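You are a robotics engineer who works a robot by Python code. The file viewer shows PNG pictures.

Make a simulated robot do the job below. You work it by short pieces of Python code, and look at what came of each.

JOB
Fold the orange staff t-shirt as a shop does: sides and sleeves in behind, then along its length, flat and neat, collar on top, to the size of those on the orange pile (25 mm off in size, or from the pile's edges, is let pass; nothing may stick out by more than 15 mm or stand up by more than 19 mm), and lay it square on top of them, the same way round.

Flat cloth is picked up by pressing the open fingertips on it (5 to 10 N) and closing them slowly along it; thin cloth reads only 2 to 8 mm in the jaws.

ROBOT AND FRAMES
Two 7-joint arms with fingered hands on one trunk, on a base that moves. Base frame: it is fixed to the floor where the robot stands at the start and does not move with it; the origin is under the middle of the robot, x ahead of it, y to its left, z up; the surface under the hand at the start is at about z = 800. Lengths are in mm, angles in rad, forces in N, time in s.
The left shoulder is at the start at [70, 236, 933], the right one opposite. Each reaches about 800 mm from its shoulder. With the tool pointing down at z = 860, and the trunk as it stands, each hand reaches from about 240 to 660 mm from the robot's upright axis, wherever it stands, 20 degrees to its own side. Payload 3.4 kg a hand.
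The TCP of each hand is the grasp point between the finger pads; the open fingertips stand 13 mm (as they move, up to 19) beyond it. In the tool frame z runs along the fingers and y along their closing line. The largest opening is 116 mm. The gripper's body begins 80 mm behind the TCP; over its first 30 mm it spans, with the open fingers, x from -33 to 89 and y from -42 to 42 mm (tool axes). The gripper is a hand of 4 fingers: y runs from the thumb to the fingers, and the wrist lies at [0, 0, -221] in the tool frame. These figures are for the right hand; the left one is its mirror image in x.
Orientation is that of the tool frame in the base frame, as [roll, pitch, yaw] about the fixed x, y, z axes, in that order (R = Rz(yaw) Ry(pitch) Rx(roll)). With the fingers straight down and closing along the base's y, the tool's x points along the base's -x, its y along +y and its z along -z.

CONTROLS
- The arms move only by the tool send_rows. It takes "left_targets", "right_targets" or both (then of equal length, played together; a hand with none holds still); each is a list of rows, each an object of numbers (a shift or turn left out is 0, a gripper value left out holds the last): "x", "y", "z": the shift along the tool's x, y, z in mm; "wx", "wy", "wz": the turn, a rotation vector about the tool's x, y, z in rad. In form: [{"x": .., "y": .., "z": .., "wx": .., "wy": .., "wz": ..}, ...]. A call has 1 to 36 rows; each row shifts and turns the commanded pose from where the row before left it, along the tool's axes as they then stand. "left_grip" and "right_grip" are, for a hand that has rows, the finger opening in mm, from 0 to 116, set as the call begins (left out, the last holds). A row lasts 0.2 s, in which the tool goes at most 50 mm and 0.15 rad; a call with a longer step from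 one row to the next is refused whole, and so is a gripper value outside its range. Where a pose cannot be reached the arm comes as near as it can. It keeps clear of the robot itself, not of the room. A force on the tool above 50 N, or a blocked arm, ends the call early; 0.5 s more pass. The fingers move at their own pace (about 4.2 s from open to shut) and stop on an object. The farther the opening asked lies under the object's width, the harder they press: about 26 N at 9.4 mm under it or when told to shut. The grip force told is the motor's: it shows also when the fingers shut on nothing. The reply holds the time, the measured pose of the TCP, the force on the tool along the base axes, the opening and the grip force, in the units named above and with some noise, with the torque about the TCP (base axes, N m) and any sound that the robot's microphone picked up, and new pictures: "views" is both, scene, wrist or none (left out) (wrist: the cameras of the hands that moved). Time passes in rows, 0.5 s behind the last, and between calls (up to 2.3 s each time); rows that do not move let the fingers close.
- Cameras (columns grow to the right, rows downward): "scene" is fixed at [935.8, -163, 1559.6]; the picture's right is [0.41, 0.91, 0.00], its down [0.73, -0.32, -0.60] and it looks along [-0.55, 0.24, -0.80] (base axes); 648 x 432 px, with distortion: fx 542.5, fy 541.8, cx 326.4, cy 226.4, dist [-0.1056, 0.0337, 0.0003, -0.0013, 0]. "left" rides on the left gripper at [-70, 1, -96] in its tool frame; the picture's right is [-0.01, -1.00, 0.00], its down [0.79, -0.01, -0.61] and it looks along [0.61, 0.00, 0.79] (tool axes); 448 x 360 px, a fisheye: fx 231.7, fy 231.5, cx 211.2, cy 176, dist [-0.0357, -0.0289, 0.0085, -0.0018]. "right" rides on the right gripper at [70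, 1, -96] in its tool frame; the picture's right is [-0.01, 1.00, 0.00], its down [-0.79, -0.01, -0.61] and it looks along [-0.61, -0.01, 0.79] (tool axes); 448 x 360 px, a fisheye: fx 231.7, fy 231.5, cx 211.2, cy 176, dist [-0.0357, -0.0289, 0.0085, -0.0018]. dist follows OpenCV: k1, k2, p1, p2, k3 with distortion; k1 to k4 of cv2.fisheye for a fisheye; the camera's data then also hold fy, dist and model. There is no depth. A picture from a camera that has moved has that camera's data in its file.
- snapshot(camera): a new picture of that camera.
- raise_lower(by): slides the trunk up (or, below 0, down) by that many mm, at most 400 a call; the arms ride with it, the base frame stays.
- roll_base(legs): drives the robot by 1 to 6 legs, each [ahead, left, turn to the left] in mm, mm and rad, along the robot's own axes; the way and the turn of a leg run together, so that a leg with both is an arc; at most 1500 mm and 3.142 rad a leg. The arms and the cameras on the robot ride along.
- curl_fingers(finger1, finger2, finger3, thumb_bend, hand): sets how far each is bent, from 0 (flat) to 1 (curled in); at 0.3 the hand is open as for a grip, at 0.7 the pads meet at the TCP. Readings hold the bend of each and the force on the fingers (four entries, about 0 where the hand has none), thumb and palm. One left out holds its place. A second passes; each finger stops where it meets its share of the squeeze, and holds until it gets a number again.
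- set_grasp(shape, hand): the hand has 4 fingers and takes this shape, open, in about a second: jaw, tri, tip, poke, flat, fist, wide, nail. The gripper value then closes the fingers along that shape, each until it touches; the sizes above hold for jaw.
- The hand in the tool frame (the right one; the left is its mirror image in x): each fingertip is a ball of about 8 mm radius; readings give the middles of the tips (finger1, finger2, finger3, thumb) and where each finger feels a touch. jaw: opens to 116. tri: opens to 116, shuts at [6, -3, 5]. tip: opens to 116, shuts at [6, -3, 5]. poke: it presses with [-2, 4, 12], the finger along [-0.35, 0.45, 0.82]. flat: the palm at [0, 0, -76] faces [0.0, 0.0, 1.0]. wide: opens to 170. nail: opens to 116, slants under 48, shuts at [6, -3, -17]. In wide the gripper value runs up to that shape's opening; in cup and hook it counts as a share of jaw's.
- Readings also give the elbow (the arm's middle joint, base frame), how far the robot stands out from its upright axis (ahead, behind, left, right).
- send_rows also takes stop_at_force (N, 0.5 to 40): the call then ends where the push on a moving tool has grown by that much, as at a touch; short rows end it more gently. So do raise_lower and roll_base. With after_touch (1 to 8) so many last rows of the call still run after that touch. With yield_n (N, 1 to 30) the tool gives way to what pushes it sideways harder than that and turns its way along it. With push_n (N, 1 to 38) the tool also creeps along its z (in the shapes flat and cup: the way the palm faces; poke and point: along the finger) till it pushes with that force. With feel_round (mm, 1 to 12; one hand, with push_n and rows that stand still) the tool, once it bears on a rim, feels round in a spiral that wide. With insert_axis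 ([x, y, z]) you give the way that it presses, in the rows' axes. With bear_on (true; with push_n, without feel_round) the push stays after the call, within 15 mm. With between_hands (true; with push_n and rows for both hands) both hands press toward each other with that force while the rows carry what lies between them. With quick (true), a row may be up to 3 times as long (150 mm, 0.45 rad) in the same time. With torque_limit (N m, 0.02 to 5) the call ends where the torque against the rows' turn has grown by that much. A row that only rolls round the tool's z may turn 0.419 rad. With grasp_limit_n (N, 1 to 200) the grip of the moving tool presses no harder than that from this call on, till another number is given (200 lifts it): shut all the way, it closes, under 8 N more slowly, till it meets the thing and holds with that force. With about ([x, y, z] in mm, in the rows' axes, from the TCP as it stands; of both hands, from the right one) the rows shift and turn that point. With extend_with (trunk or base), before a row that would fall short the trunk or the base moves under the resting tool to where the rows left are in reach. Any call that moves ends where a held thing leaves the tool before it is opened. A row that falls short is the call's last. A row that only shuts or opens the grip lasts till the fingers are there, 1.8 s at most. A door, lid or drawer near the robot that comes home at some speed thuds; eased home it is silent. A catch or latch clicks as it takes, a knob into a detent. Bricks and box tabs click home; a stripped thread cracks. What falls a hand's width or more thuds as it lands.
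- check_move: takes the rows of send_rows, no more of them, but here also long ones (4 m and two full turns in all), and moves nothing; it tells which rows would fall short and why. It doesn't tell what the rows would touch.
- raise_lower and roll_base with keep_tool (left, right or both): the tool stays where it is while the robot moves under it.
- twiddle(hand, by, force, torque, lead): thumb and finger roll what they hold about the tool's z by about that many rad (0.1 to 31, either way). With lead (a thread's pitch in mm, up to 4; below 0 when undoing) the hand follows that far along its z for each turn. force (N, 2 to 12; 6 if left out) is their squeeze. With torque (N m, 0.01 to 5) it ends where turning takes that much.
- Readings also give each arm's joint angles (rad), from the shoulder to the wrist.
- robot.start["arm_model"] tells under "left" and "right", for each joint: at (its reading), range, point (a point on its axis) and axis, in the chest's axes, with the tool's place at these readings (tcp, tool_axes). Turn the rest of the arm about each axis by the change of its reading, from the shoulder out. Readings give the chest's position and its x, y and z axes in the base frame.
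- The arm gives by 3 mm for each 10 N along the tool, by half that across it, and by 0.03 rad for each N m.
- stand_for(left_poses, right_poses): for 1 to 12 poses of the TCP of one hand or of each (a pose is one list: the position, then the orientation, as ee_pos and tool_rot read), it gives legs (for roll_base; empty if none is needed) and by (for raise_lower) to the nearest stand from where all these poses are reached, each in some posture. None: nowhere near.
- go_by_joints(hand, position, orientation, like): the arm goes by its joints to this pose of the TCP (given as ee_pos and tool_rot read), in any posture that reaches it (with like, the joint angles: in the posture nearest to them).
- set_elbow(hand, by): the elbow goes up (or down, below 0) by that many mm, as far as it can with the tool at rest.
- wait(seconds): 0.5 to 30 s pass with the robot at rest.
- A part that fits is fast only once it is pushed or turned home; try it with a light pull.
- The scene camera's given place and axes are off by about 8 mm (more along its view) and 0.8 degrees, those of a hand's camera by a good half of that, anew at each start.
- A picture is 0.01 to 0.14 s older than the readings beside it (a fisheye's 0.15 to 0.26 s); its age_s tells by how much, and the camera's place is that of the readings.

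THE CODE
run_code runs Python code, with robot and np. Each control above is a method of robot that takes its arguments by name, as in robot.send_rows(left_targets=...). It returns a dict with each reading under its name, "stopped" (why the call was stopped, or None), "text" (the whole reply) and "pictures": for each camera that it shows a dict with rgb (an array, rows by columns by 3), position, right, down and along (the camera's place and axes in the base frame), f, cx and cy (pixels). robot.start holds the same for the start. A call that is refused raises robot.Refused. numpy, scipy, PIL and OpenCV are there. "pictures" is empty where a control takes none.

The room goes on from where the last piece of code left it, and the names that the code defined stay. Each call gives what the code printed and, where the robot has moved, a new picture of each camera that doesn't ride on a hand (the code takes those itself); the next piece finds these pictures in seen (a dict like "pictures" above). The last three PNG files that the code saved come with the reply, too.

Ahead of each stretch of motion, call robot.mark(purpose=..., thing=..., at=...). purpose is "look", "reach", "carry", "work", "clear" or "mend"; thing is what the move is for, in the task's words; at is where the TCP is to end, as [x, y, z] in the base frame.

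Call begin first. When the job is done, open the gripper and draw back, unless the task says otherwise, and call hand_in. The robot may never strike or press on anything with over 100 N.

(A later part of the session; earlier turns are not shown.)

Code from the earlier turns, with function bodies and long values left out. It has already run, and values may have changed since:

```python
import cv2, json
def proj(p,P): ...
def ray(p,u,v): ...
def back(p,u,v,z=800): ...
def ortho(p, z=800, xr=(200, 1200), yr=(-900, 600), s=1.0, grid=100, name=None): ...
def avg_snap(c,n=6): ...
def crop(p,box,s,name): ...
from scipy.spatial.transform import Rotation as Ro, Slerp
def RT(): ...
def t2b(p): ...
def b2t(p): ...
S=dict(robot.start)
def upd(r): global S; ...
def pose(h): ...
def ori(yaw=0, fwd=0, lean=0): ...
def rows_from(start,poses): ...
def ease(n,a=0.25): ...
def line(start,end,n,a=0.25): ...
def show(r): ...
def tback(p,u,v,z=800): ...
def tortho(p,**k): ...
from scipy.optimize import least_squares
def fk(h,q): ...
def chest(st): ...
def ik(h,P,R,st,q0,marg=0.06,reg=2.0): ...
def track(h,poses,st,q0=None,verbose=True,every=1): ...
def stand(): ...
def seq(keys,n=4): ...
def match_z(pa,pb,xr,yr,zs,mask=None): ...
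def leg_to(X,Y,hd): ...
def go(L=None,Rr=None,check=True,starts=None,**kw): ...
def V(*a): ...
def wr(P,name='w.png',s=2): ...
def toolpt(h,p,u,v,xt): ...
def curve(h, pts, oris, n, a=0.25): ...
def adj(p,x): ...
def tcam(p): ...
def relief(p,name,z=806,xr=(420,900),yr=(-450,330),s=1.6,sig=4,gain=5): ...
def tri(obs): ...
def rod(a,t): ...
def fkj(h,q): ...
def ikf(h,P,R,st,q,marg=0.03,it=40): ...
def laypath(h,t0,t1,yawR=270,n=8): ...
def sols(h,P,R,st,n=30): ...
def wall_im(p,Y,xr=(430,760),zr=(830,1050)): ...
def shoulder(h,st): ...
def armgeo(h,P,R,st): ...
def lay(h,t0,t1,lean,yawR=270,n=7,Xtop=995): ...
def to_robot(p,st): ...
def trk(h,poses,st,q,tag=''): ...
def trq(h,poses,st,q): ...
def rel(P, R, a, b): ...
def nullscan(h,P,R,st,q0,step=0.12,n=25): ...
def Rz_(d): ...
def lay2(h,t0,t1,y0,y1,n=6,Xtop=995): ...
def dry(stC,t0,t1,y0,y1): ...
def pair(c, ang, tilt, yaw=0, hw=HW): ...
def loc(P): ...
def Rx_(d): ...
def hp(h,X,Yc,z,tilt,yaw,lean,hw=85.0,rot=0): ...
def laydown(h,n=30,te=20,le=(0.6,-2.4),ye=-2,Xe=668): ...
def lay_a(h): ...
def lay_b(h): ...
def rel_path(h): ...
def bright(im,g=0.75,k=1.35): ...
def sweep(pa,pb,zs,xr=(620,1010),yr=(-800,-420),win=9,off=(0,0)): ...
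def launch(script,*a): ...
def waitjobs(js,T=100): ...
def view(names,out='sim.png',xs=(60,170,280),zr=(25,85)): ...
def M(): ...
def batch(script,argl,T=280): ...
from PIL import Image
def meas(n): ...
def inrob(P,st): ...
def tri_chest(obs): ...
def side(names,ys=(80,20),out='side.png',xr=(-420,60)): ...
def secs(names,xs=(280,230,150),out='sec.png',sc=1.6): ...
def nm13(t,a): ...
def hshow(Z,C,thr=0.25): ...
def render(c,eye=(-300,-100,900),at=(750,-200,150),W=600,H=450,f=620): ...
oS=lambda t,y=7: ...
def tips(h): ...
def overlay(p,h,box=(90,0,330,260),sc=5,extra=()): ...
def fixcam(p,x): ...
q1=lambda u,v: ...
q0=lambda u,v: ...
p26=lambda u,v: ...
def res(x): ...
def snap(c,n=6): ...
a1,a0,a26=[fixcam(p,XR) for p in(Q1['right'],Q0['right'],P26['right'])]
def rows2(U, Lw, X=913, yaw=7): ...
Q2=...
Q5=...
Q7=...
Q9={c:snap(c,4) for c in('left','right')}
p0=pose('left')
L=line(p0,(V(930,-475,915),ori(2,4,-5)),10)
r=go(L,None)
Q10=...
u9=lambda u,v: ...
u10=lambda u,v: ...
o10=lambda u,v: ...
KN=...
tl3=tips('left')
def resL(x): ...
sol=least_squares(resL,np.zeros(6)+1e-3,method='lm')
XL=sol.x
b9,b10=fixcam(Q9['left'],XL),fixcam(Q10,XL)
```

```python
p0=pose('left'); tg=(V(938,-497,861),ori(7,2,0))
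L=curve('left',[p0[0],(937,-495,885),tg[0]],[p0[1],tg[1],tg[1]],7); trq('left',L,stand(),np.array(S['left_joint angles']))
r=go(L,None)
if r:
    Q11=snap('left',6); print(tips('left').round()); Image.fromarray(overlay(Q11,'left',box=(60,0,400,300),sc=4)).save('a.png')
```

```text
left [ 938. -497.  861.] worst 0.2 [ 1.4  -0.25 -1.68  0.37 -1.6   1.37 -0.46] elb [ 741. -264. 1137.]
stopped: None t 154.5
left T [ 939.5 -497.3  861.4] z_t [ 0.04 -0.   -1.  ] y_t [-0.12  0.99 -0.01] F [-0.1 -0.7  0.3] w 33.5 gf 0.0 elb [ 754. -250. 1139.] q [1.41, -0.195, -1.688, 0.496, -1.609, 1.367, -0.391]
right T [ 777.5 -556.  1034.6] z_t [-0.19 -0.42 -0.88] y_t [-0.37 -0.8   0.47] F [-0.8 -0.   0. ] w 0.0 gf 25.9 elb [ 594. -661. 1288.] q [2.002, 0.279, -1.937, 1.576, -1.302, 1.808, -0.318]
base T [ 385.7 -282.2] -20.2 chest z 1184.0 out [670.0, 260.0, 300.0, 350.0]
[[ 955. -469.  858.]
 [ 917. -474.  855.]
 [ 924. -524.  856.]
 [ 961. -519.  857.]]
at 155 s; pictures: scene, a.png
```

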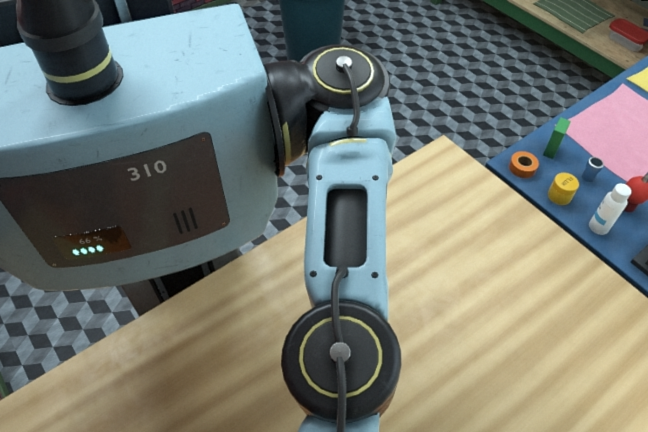

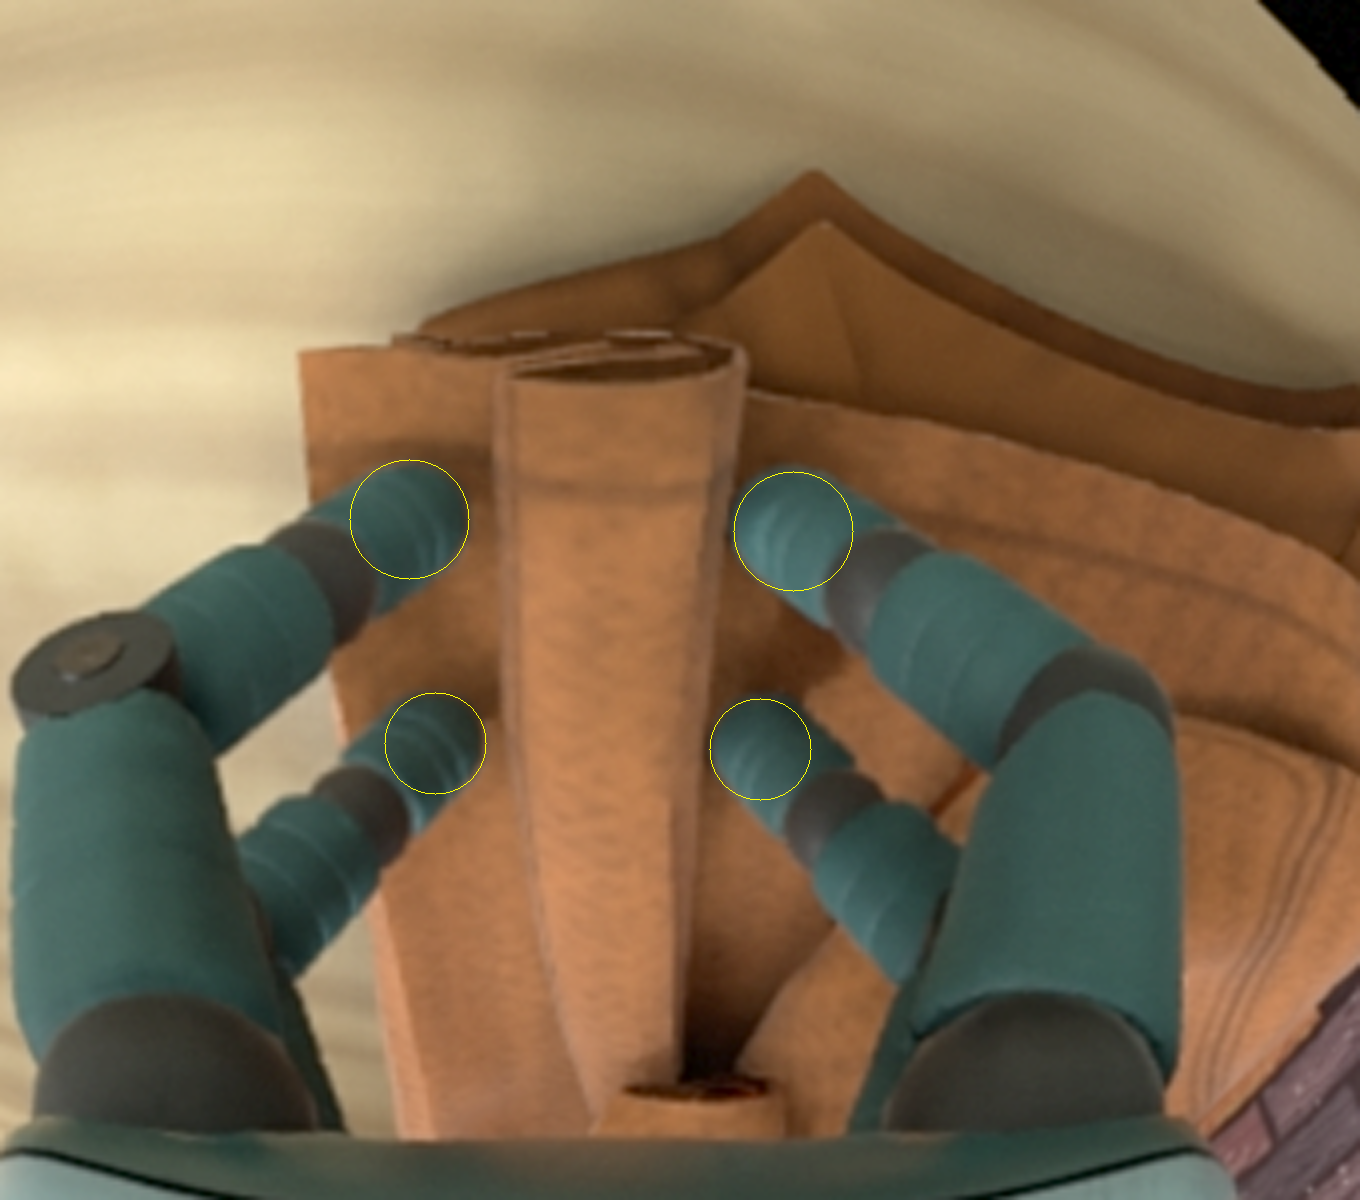

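```python
p0=pose('left'); L=[(p0[0]+V(0,0,-1.0*s),p0[1]) for s in np.minimum(np.linspace(1/3,8/3,8),1)]
r=go(L,None,left_grip=0)
if r:
    Q12=snap('left',6); print(tips('left').round()); Image.fromarray(overlay(Q12,'left',box=(60,0,400,300),sc=4)).save('a.png')
```

```text
stopped: None t 158.1
left T [ 939.2 -496.6  861.1] z_t [ 0.04 -0.   -1.  ] y_t [-0.12  0.99 -0.01] F [-0.1 -1.8  1.7] w 0.0 gf 26.0 elb [ 755. -249. 1139.] q [1.41, -0.188, -1.688, 0.506, -1.609, 1.367, -0.386]
right T [ 777.3 -556.2 1034.6] z_t [-0.19 -0.42 -0.88] y_t [-0.37 -0.8   0.47] F [-0.9 -0.1  0.1] w 0.0 gf 26.3 elb [ 594. -661. 1288.] q [2.002, 0.279, -1.937, 1.576, -1.302, 1.808, -0.318]
base T [ 385.7 -282.2] -20.2 chest z 1184.0 out [670.0, 260.0, 300.0, 350.0]
[[ 957. -486.  856.]
 [ 919. -489.  854.]
 [ 922. -506.  855.]
 [ 957. -502.  856.]]
at 158 s; pictures: scene, a.png
```

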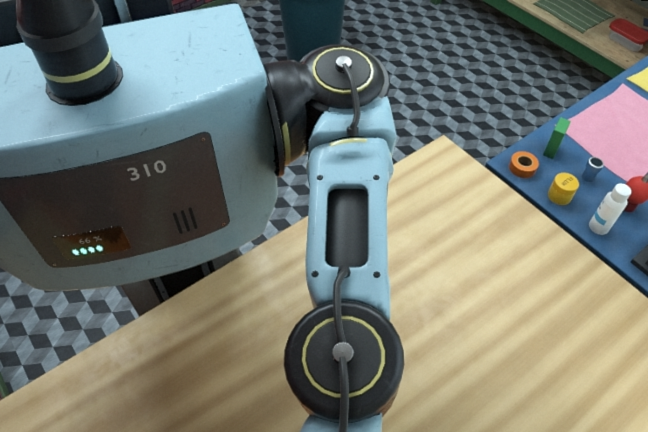

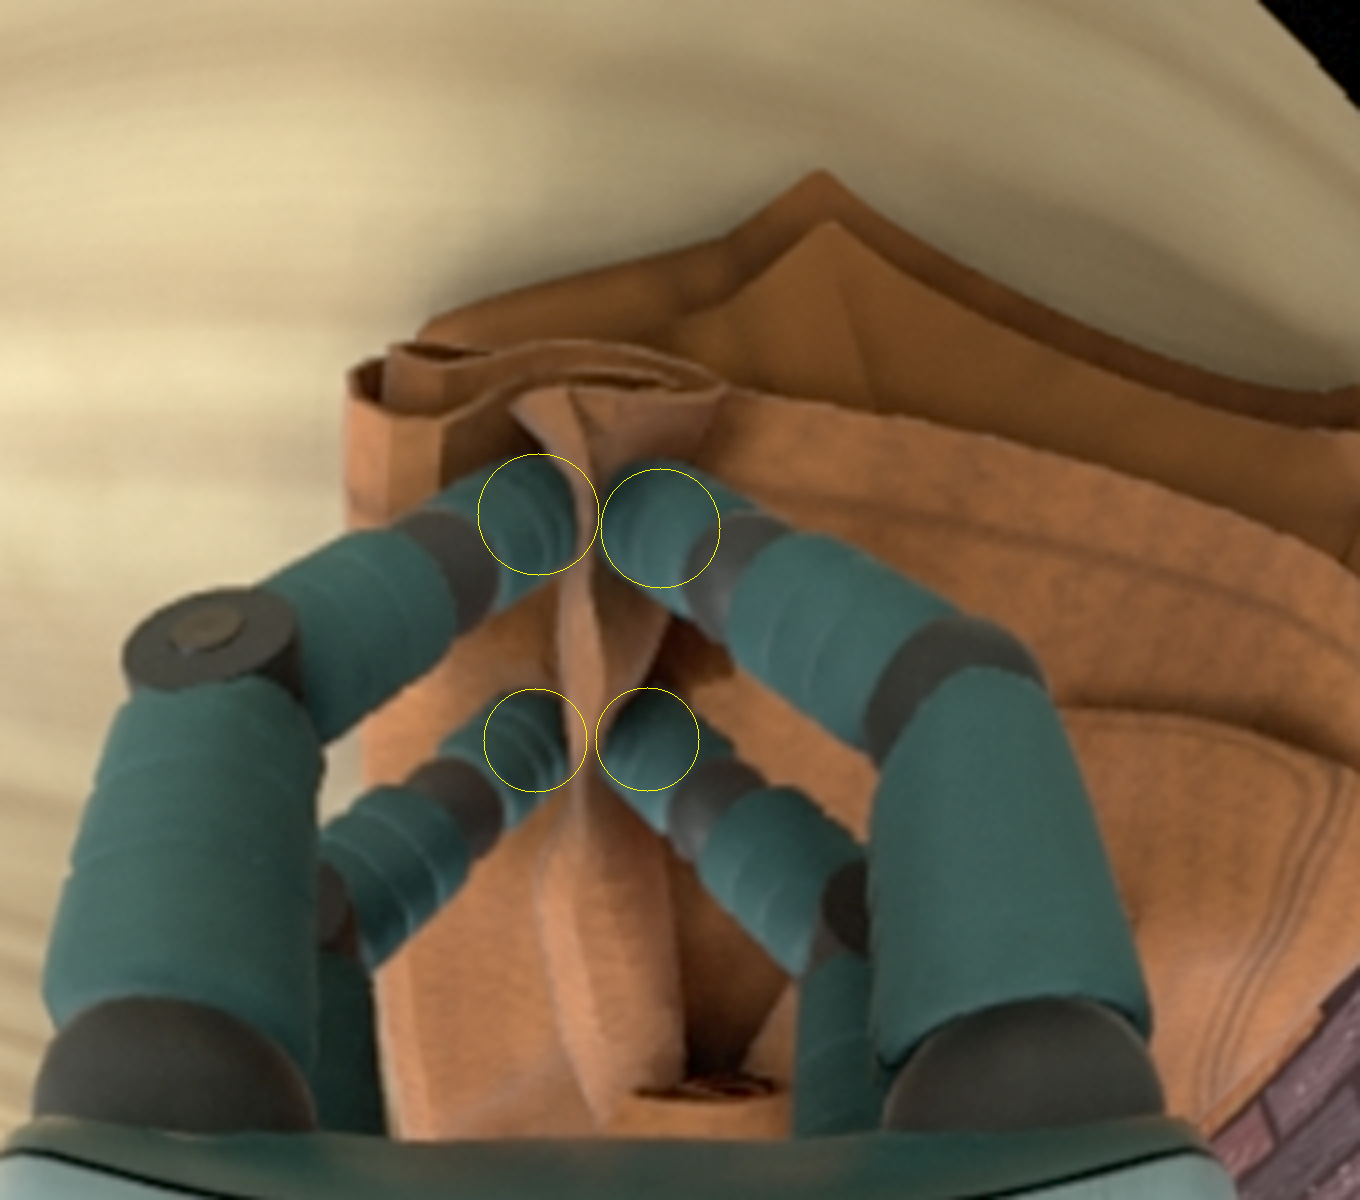

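```python
st=stand(); S3=(200,-52,0,st[3])
tR=rel(V(720,-205,1130),ori(100,5,-14),S3,st); tL=rel(V(715,235,1130),ori(85,12),S3,st); print(tR[0].round(),tL[0].round())
pL=pose('left'); pR=pose('right')
mid=lambda a,b,s:Slerp([0,1],Ro.from_matrix([a,b]))(s).as_matrix()
L=curve('left',[pL[0],(932,-480,925),(940,-350,1040),tL[0]],[pL[1],mid(pL[1],tL[1],.1),mid(pL[1],tL[1],.55),tL[1]],16)
Rr=line(pR,tR,16)
trq('left',L,st,np.array(S['left_joint angles'])); trq('right',Rr,st,np.array(S['right_joint angles'])); g=[round(armgeo('right',*p,st)[1]) for p in Rr]; print(g)
robot.mark(purpose='mend',thing='orange staff t-shirt',at=t2b([930,240,1370]).round().tolist())
r=go(L,Rr) if min(g)>-718 else None
if r:
    Q13={c:snap(c,3) for c in('left','right')}; wr(Q13,s=1.9)
```

```text
[ 821. -606. 1130.] [ 968. -191. 1130.]
   left [ 968. -191. 1130.] worst 0.2 [ 1.9   1.   -1.5   1.67 -1.49  1.74  0.59] elb [ 762.   60. 1242.]
   right [ 821. -606. 1130.] worst 0.3 [ 2.18  0.41 -1.94  1.42 -1.23  1.71  0.7 ] elb [ 549. -686. 1327.]
[-677, -678, -680, -682, -685, -688, -691, -693, -695, -697, -699, -701, -703, -703, -704, -704]
stopped: None t 162.7
left T [ 967.8 -190.8 1128.9] z_t [ 0.19 -0.08 -0.98] y_t [-0.89  0.42 -0.21] F [-0.6 -0.1 -0.6] w 0.0 gf 25.7 elb [ 763.   64. 1241.] q [1.902, 1.014, -1.487, 1.698, -1.482, 1.744, 0.609]
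right T [ 821.3 -604.  1130.4] z_t [-0.   -0.26 -0.97] y_t [-0.99  0.16 -0.04] F [-0.4 -0.  -1.2] w 0.0 gf 26.6 elb [ 544. -680. 1340.] q [2.255, 0.408, -2.018, 1.447, -1.166, 1.669, 0.695]
base T [ 385.7 -282.2] -20.2 chest z 1183.9 out [560.0, 260.0, 520.0, 400.0]
at 163 s; pictures: scene, w.png
```

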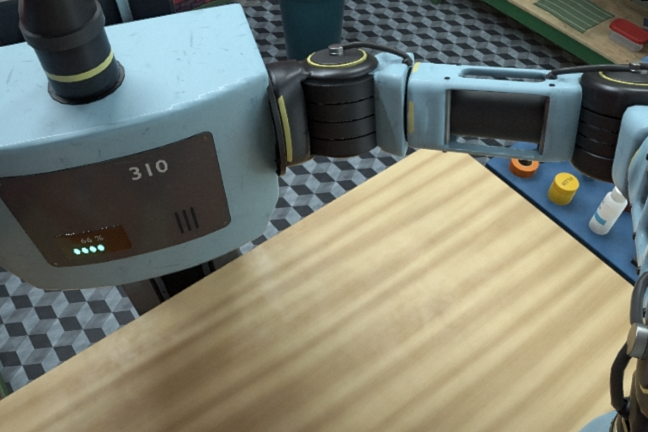

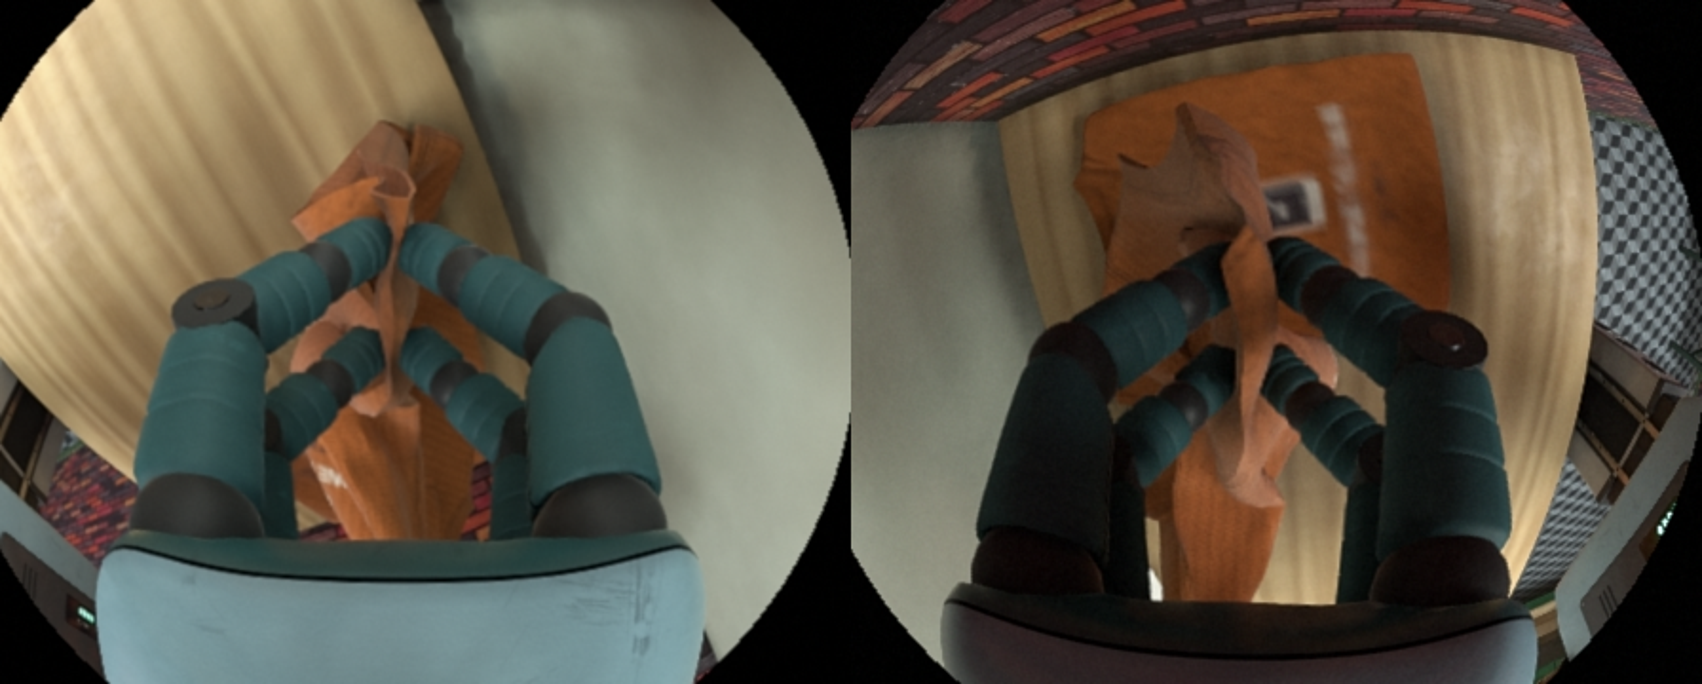

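```python
r=upd(robot.roll_base(legs=[leg_to(*S3[:3])])); show(r)
Q14={c:snap(c,3) for c in('left','right','scene')}; wr(Q14,s=1.9); crop(Q14['scene'],(0,0,648,432),2,'a.png')
```

```text
stopped: None t 166.0
left T [ 710.7  235.1 1129.1] z_t [ 0.21 -0.   -0.98] y_t [-0.97  0.08 -0.21] F [ 0.3 -0.2 -0.7] w 0.0 gf 26.2 elb [ 430.  401. 1241.] q [1.901, 1.014, -1.487, 1.7, -1.482, 1.742, 0.613]
right T [ 718.4 -203.3 1131.2] z_t [ 0.09 -0.24 -0.97] y_t [-0.98 -0.19 -0.04] F [-0.2 -0.1 -0.9] w 0.0 gf 25.9 elb [ 487. -373. 1340.] q [2.257, 0.412, -2.018, 1.449, -1.168, 1.669, 0.696]
base T [206.8 -50.6] 0.3 chest z 1183.9 out [560.0, 260.0, 520.0, 390.0]
at 166 s; pictures: scene, w.png, a.png
```

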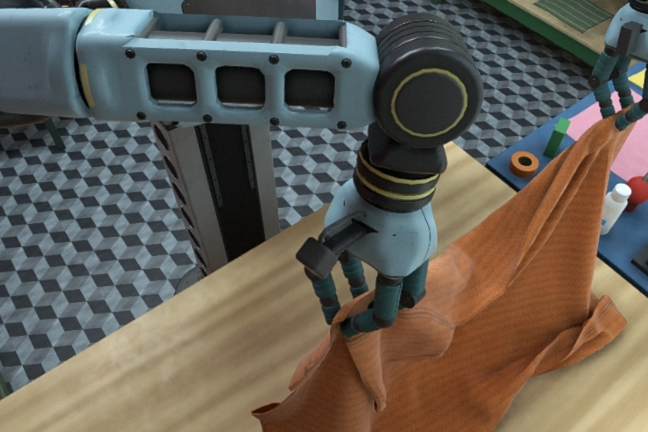

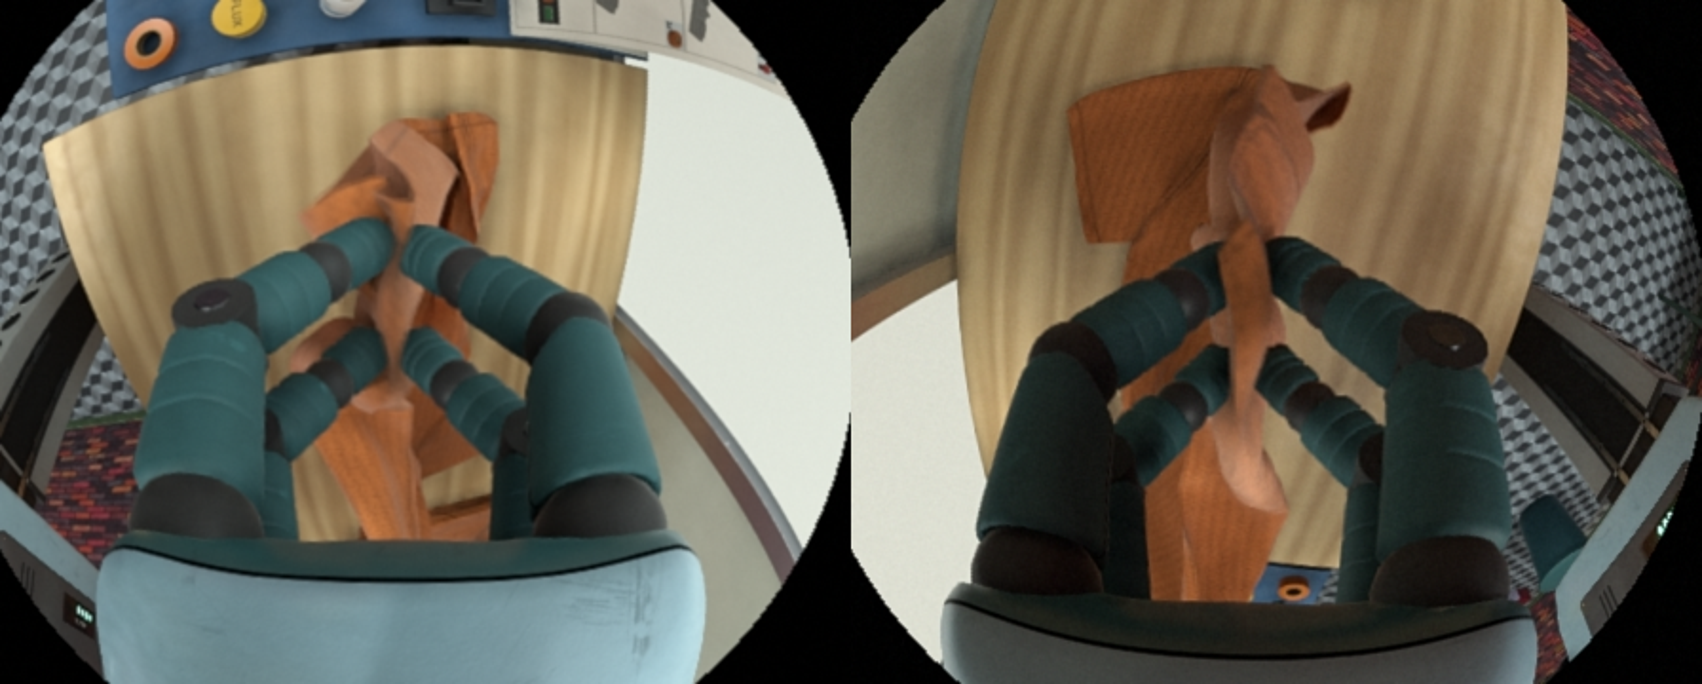

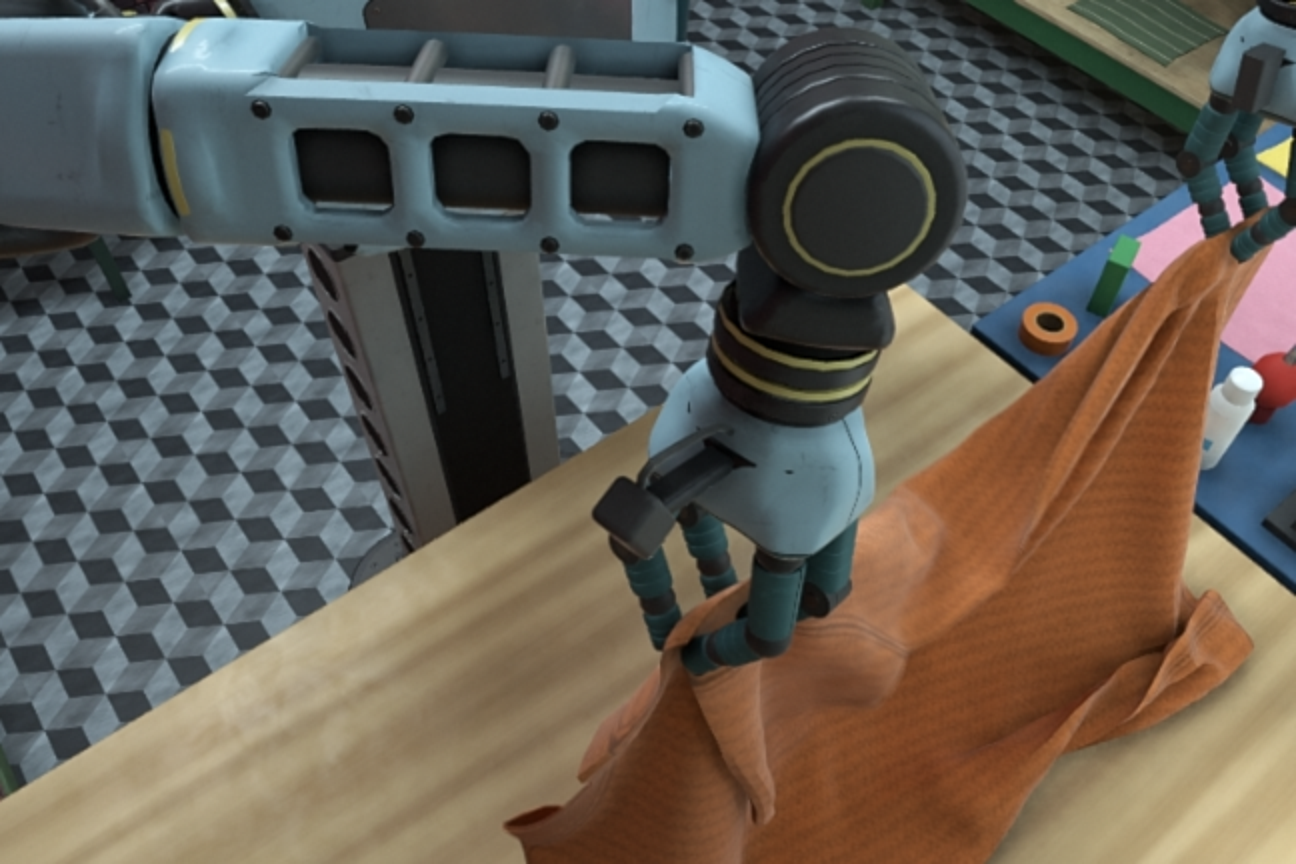

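```python
import inspect
show(S)
ps=snap('scene',6); pl=snap('left',4); pr=snap('right',4)
Image.fromarray(ps['rgb'].astype(np.uint8)).resize((1296,864),Image.BICUBIC).save('s.png')
wr({'left':{'rgb':pl['rgb'].astype(np.uint8)},'right':{'rgb':pr['rgb'].astype(np.uint8)}},'w.png',2)
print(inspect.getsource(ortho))
import os, glob
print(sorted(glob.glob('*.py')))
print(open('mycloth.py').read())
```

```text
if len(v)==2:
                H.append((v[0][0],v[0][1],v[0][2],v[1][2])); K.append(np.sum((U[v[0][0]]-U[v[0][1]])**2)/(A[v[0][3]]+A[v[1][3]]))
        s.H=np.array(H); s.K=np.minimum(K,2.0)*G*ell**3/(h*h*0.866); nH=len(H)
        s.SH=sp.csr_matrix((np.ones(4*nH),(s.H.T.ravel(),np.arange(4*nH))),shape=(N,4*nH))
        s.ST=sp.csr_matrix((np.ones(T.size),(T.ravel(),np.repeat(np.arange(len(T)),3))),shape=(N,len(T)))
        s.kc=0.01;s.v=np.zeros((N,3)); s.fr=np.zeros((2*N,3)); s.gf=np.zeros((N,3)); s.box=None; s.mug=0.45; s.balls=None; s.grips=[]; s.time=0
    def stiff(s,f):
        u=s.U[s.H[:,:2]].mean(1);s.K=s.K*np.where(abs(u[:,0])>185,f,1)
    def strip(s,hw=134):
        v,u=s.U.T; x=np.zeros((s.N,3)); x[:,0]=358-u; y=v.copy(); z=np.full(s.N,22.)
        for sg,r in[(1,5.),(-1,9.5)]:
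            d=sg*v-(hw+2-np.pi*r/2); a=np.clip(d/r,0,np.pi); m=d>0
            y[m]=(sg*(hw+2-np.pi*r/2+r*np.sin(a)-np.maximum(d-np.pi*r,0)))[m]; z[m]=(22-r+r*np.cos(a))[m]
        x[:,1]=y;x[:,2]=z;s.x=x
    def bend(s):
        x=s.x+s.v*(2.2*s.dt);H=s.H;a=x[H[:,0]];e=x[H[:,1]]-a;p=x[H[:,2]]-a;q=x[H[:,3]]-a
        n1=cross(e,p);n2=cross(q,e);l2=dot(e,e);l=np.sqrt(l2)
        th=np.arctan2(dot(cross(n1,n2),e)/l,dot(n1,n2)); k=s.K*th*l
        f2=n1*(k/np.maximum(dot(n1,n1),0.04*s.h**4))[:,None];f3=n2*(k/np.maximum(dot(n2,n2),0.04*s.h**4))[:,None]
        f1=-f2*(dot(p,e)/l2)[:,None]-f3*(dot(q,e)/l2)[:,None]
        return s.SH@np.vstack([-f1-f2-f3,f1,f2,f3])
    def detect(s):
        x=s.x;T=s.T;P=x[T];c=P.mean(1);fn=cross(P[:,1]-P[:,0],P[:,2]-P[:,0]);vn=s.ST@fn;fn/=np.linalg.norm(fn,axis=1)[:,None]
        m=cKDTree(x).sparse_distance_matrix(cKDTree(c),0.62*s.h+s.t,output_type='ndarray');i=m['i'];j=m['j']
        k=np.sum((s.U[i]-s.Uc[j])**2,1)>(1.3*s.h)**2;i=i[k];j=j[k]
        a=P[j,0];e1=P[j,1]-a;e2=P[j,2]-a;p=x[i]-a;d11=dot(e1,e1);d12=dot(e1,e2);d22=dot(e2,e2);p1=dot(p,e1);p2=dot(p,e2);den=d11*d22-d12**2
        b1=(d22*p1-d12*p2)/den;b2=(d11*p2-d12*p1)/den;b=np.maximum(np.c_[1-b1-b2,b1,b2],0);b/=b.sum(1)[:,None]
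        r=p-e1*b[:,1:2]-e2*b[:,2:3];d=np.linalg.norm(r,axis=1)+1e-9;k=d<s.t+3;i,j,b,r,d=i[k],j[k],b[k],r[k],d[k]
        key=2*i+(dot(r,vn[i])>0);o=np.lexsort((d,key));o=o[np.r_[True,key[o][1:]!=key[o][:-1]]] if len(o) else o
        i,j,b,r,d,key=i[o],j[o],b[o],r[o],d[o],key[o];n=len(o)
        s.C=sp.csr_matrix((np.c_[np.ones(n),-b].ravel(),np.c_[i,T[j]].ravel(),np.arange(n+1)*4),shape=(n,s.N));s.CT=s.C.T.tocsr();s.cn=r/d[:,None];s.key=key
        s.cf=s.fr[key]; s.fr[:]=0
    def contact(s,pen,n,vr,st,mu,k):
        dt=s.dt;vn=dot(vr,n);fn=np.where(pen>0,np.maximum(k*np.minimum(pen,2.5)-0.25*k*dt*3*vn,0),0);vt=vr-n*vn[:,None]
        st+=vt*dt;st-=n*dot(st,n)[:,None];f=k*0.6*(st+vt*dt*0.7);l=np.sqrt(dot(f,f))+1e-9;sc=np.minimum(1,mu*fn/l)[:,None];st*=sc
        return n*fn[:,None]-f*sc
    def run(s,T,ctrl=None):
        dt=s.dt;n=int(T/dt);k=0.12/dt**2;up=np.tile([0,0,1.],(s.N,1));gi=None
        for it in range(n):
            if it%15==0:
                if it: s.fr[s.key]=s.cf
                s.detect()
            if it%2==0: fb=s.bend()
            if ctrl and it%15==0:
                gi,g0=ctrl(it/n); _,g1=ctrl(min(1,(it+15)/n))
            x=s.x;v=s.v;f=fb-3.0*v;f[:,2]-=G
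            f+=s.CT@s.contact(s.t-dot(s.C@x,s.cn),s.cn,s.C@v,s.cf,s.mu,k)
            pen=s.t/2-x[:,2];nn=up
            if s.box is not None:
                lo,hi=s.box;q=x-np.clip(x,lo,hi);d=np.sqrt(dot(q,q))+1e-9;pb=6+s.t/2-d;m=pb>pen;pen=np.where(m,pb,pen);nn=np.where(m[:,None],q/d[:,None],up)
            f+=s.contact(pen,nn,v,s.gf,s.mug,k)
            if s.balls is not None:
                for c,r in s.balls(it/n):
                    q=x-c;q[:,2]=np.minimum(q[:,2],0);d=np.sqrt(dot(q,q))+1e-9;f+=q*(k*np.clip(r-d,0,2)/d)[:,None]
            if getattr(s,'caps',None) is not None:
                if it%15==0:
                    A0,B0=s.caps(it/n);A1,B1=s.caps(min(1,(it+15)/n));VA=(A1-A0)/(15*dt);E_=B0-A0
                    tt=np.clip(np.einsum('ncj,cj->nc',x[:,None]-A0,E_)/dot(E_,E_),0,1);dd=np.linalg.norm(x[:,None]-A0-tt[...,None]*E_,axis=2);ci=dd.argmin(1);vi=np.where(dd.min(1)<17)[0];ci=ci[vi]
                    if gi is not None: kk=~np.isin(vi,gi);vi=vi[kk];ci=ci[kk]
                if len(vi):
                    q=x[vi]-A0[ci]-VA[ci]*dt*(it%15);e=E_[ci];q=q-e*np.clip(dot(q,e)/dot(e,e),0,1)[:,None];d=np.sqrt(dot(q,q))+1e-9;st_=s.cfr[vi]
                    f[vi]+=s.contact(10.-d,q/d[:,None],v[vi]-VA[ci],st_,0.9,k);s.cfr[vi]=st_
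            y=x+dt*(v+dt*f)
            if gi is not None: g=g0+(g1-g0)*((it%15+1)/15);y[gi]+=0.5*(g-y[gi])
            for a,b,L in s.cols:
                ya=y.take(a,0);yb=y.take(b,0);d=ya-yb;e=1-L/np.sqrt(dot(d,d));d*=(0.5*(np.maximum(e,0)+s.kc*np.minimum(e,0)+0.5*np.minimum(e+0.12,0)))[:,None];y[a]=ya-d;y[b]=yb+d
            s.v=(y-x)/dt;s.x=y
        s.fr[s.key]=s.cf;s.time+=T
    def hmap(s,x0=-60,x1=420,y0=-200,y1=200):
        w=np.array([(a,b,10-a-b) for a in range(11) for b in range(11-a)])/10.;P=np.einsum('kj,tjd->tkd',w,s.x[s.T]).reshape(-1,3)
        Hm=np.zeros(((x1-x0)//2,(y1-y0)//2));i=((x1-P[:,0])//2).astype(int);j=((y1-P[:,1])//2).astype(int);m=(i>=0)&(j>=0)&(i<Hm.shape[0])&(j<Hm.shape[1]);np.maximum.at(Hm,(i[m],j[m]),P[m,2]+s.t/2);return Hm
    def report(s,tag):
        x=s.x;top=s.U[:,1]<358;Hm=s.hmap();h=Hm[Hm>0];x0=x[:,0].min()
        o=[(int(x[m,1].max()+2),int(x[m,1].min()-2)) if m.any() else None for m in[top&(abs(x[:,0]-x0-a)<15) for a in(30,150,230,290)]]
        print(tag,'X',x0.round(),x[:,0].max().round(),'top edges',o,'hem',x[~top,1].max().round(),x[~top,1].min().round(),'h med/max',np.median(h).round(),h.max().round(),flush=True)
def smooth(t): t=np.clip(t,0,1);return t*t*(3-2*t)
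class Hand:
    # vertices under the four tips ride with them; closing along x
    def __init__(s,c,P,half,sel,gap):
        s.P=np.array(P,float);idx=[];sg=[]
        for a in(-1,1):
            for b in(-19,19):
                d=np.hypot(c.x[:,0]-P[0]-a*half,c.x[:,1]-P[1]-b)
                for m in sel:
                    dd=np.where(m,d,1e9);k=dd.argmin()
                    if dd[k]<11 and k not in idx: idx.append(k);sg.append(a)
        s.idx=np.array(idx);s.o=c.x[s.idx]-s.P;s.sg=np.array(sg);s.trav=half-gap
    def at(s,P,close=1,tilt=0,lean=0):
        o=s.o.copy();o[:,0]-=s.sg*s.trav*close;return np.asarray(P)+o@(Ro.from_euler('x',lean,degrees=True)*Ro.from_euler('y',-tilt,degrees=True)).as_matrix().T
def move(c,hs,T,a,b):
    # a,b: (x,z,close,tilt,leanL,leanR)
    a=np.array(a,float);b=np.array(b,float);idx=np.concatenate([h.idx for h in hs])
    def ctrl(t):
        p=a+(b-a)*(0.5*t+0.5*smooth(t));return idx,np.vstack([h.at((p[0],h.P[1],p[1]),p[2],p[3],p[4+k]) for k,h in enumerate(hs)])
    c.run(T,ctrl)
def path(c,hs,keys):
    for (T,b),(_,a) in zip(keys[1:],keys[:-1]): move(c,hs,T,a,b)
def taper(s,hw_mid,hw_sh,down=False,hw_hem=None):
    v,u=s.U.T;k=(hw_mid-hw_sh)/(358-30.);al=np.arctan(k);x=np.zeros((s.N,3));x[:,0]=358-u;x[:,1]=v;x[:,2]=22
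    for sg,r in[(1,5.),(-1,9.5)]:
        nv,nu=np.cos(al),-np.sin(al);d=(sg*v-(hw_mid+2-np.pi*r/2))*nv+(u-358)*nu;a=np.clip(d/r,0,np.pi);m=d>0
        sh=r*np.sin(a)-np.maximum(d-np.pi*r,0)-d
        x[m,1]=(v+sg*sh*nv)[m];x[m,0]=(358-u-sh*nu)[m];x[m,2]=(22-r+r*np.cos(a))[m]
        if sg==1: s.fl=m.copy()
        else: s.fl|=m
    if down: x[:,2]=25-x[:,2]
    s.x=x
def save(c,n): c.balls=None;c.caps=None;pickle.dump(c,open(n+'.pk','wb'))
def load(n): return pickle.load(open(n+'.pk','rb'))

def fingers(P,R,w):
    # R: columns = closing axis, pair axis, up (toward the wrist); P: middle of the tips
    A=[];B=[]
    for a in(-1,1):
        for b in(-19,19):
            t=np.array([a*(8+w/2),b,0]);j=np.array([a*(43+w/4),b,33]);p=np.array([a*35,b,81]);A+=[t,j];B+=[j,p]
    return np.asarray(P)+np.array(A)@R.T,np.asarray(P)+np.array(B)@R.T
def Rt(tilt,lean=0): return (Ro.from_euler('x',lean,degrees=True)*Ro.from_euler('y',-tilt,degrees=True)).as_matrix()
at 168 s; pictures: s.png, w.png
```

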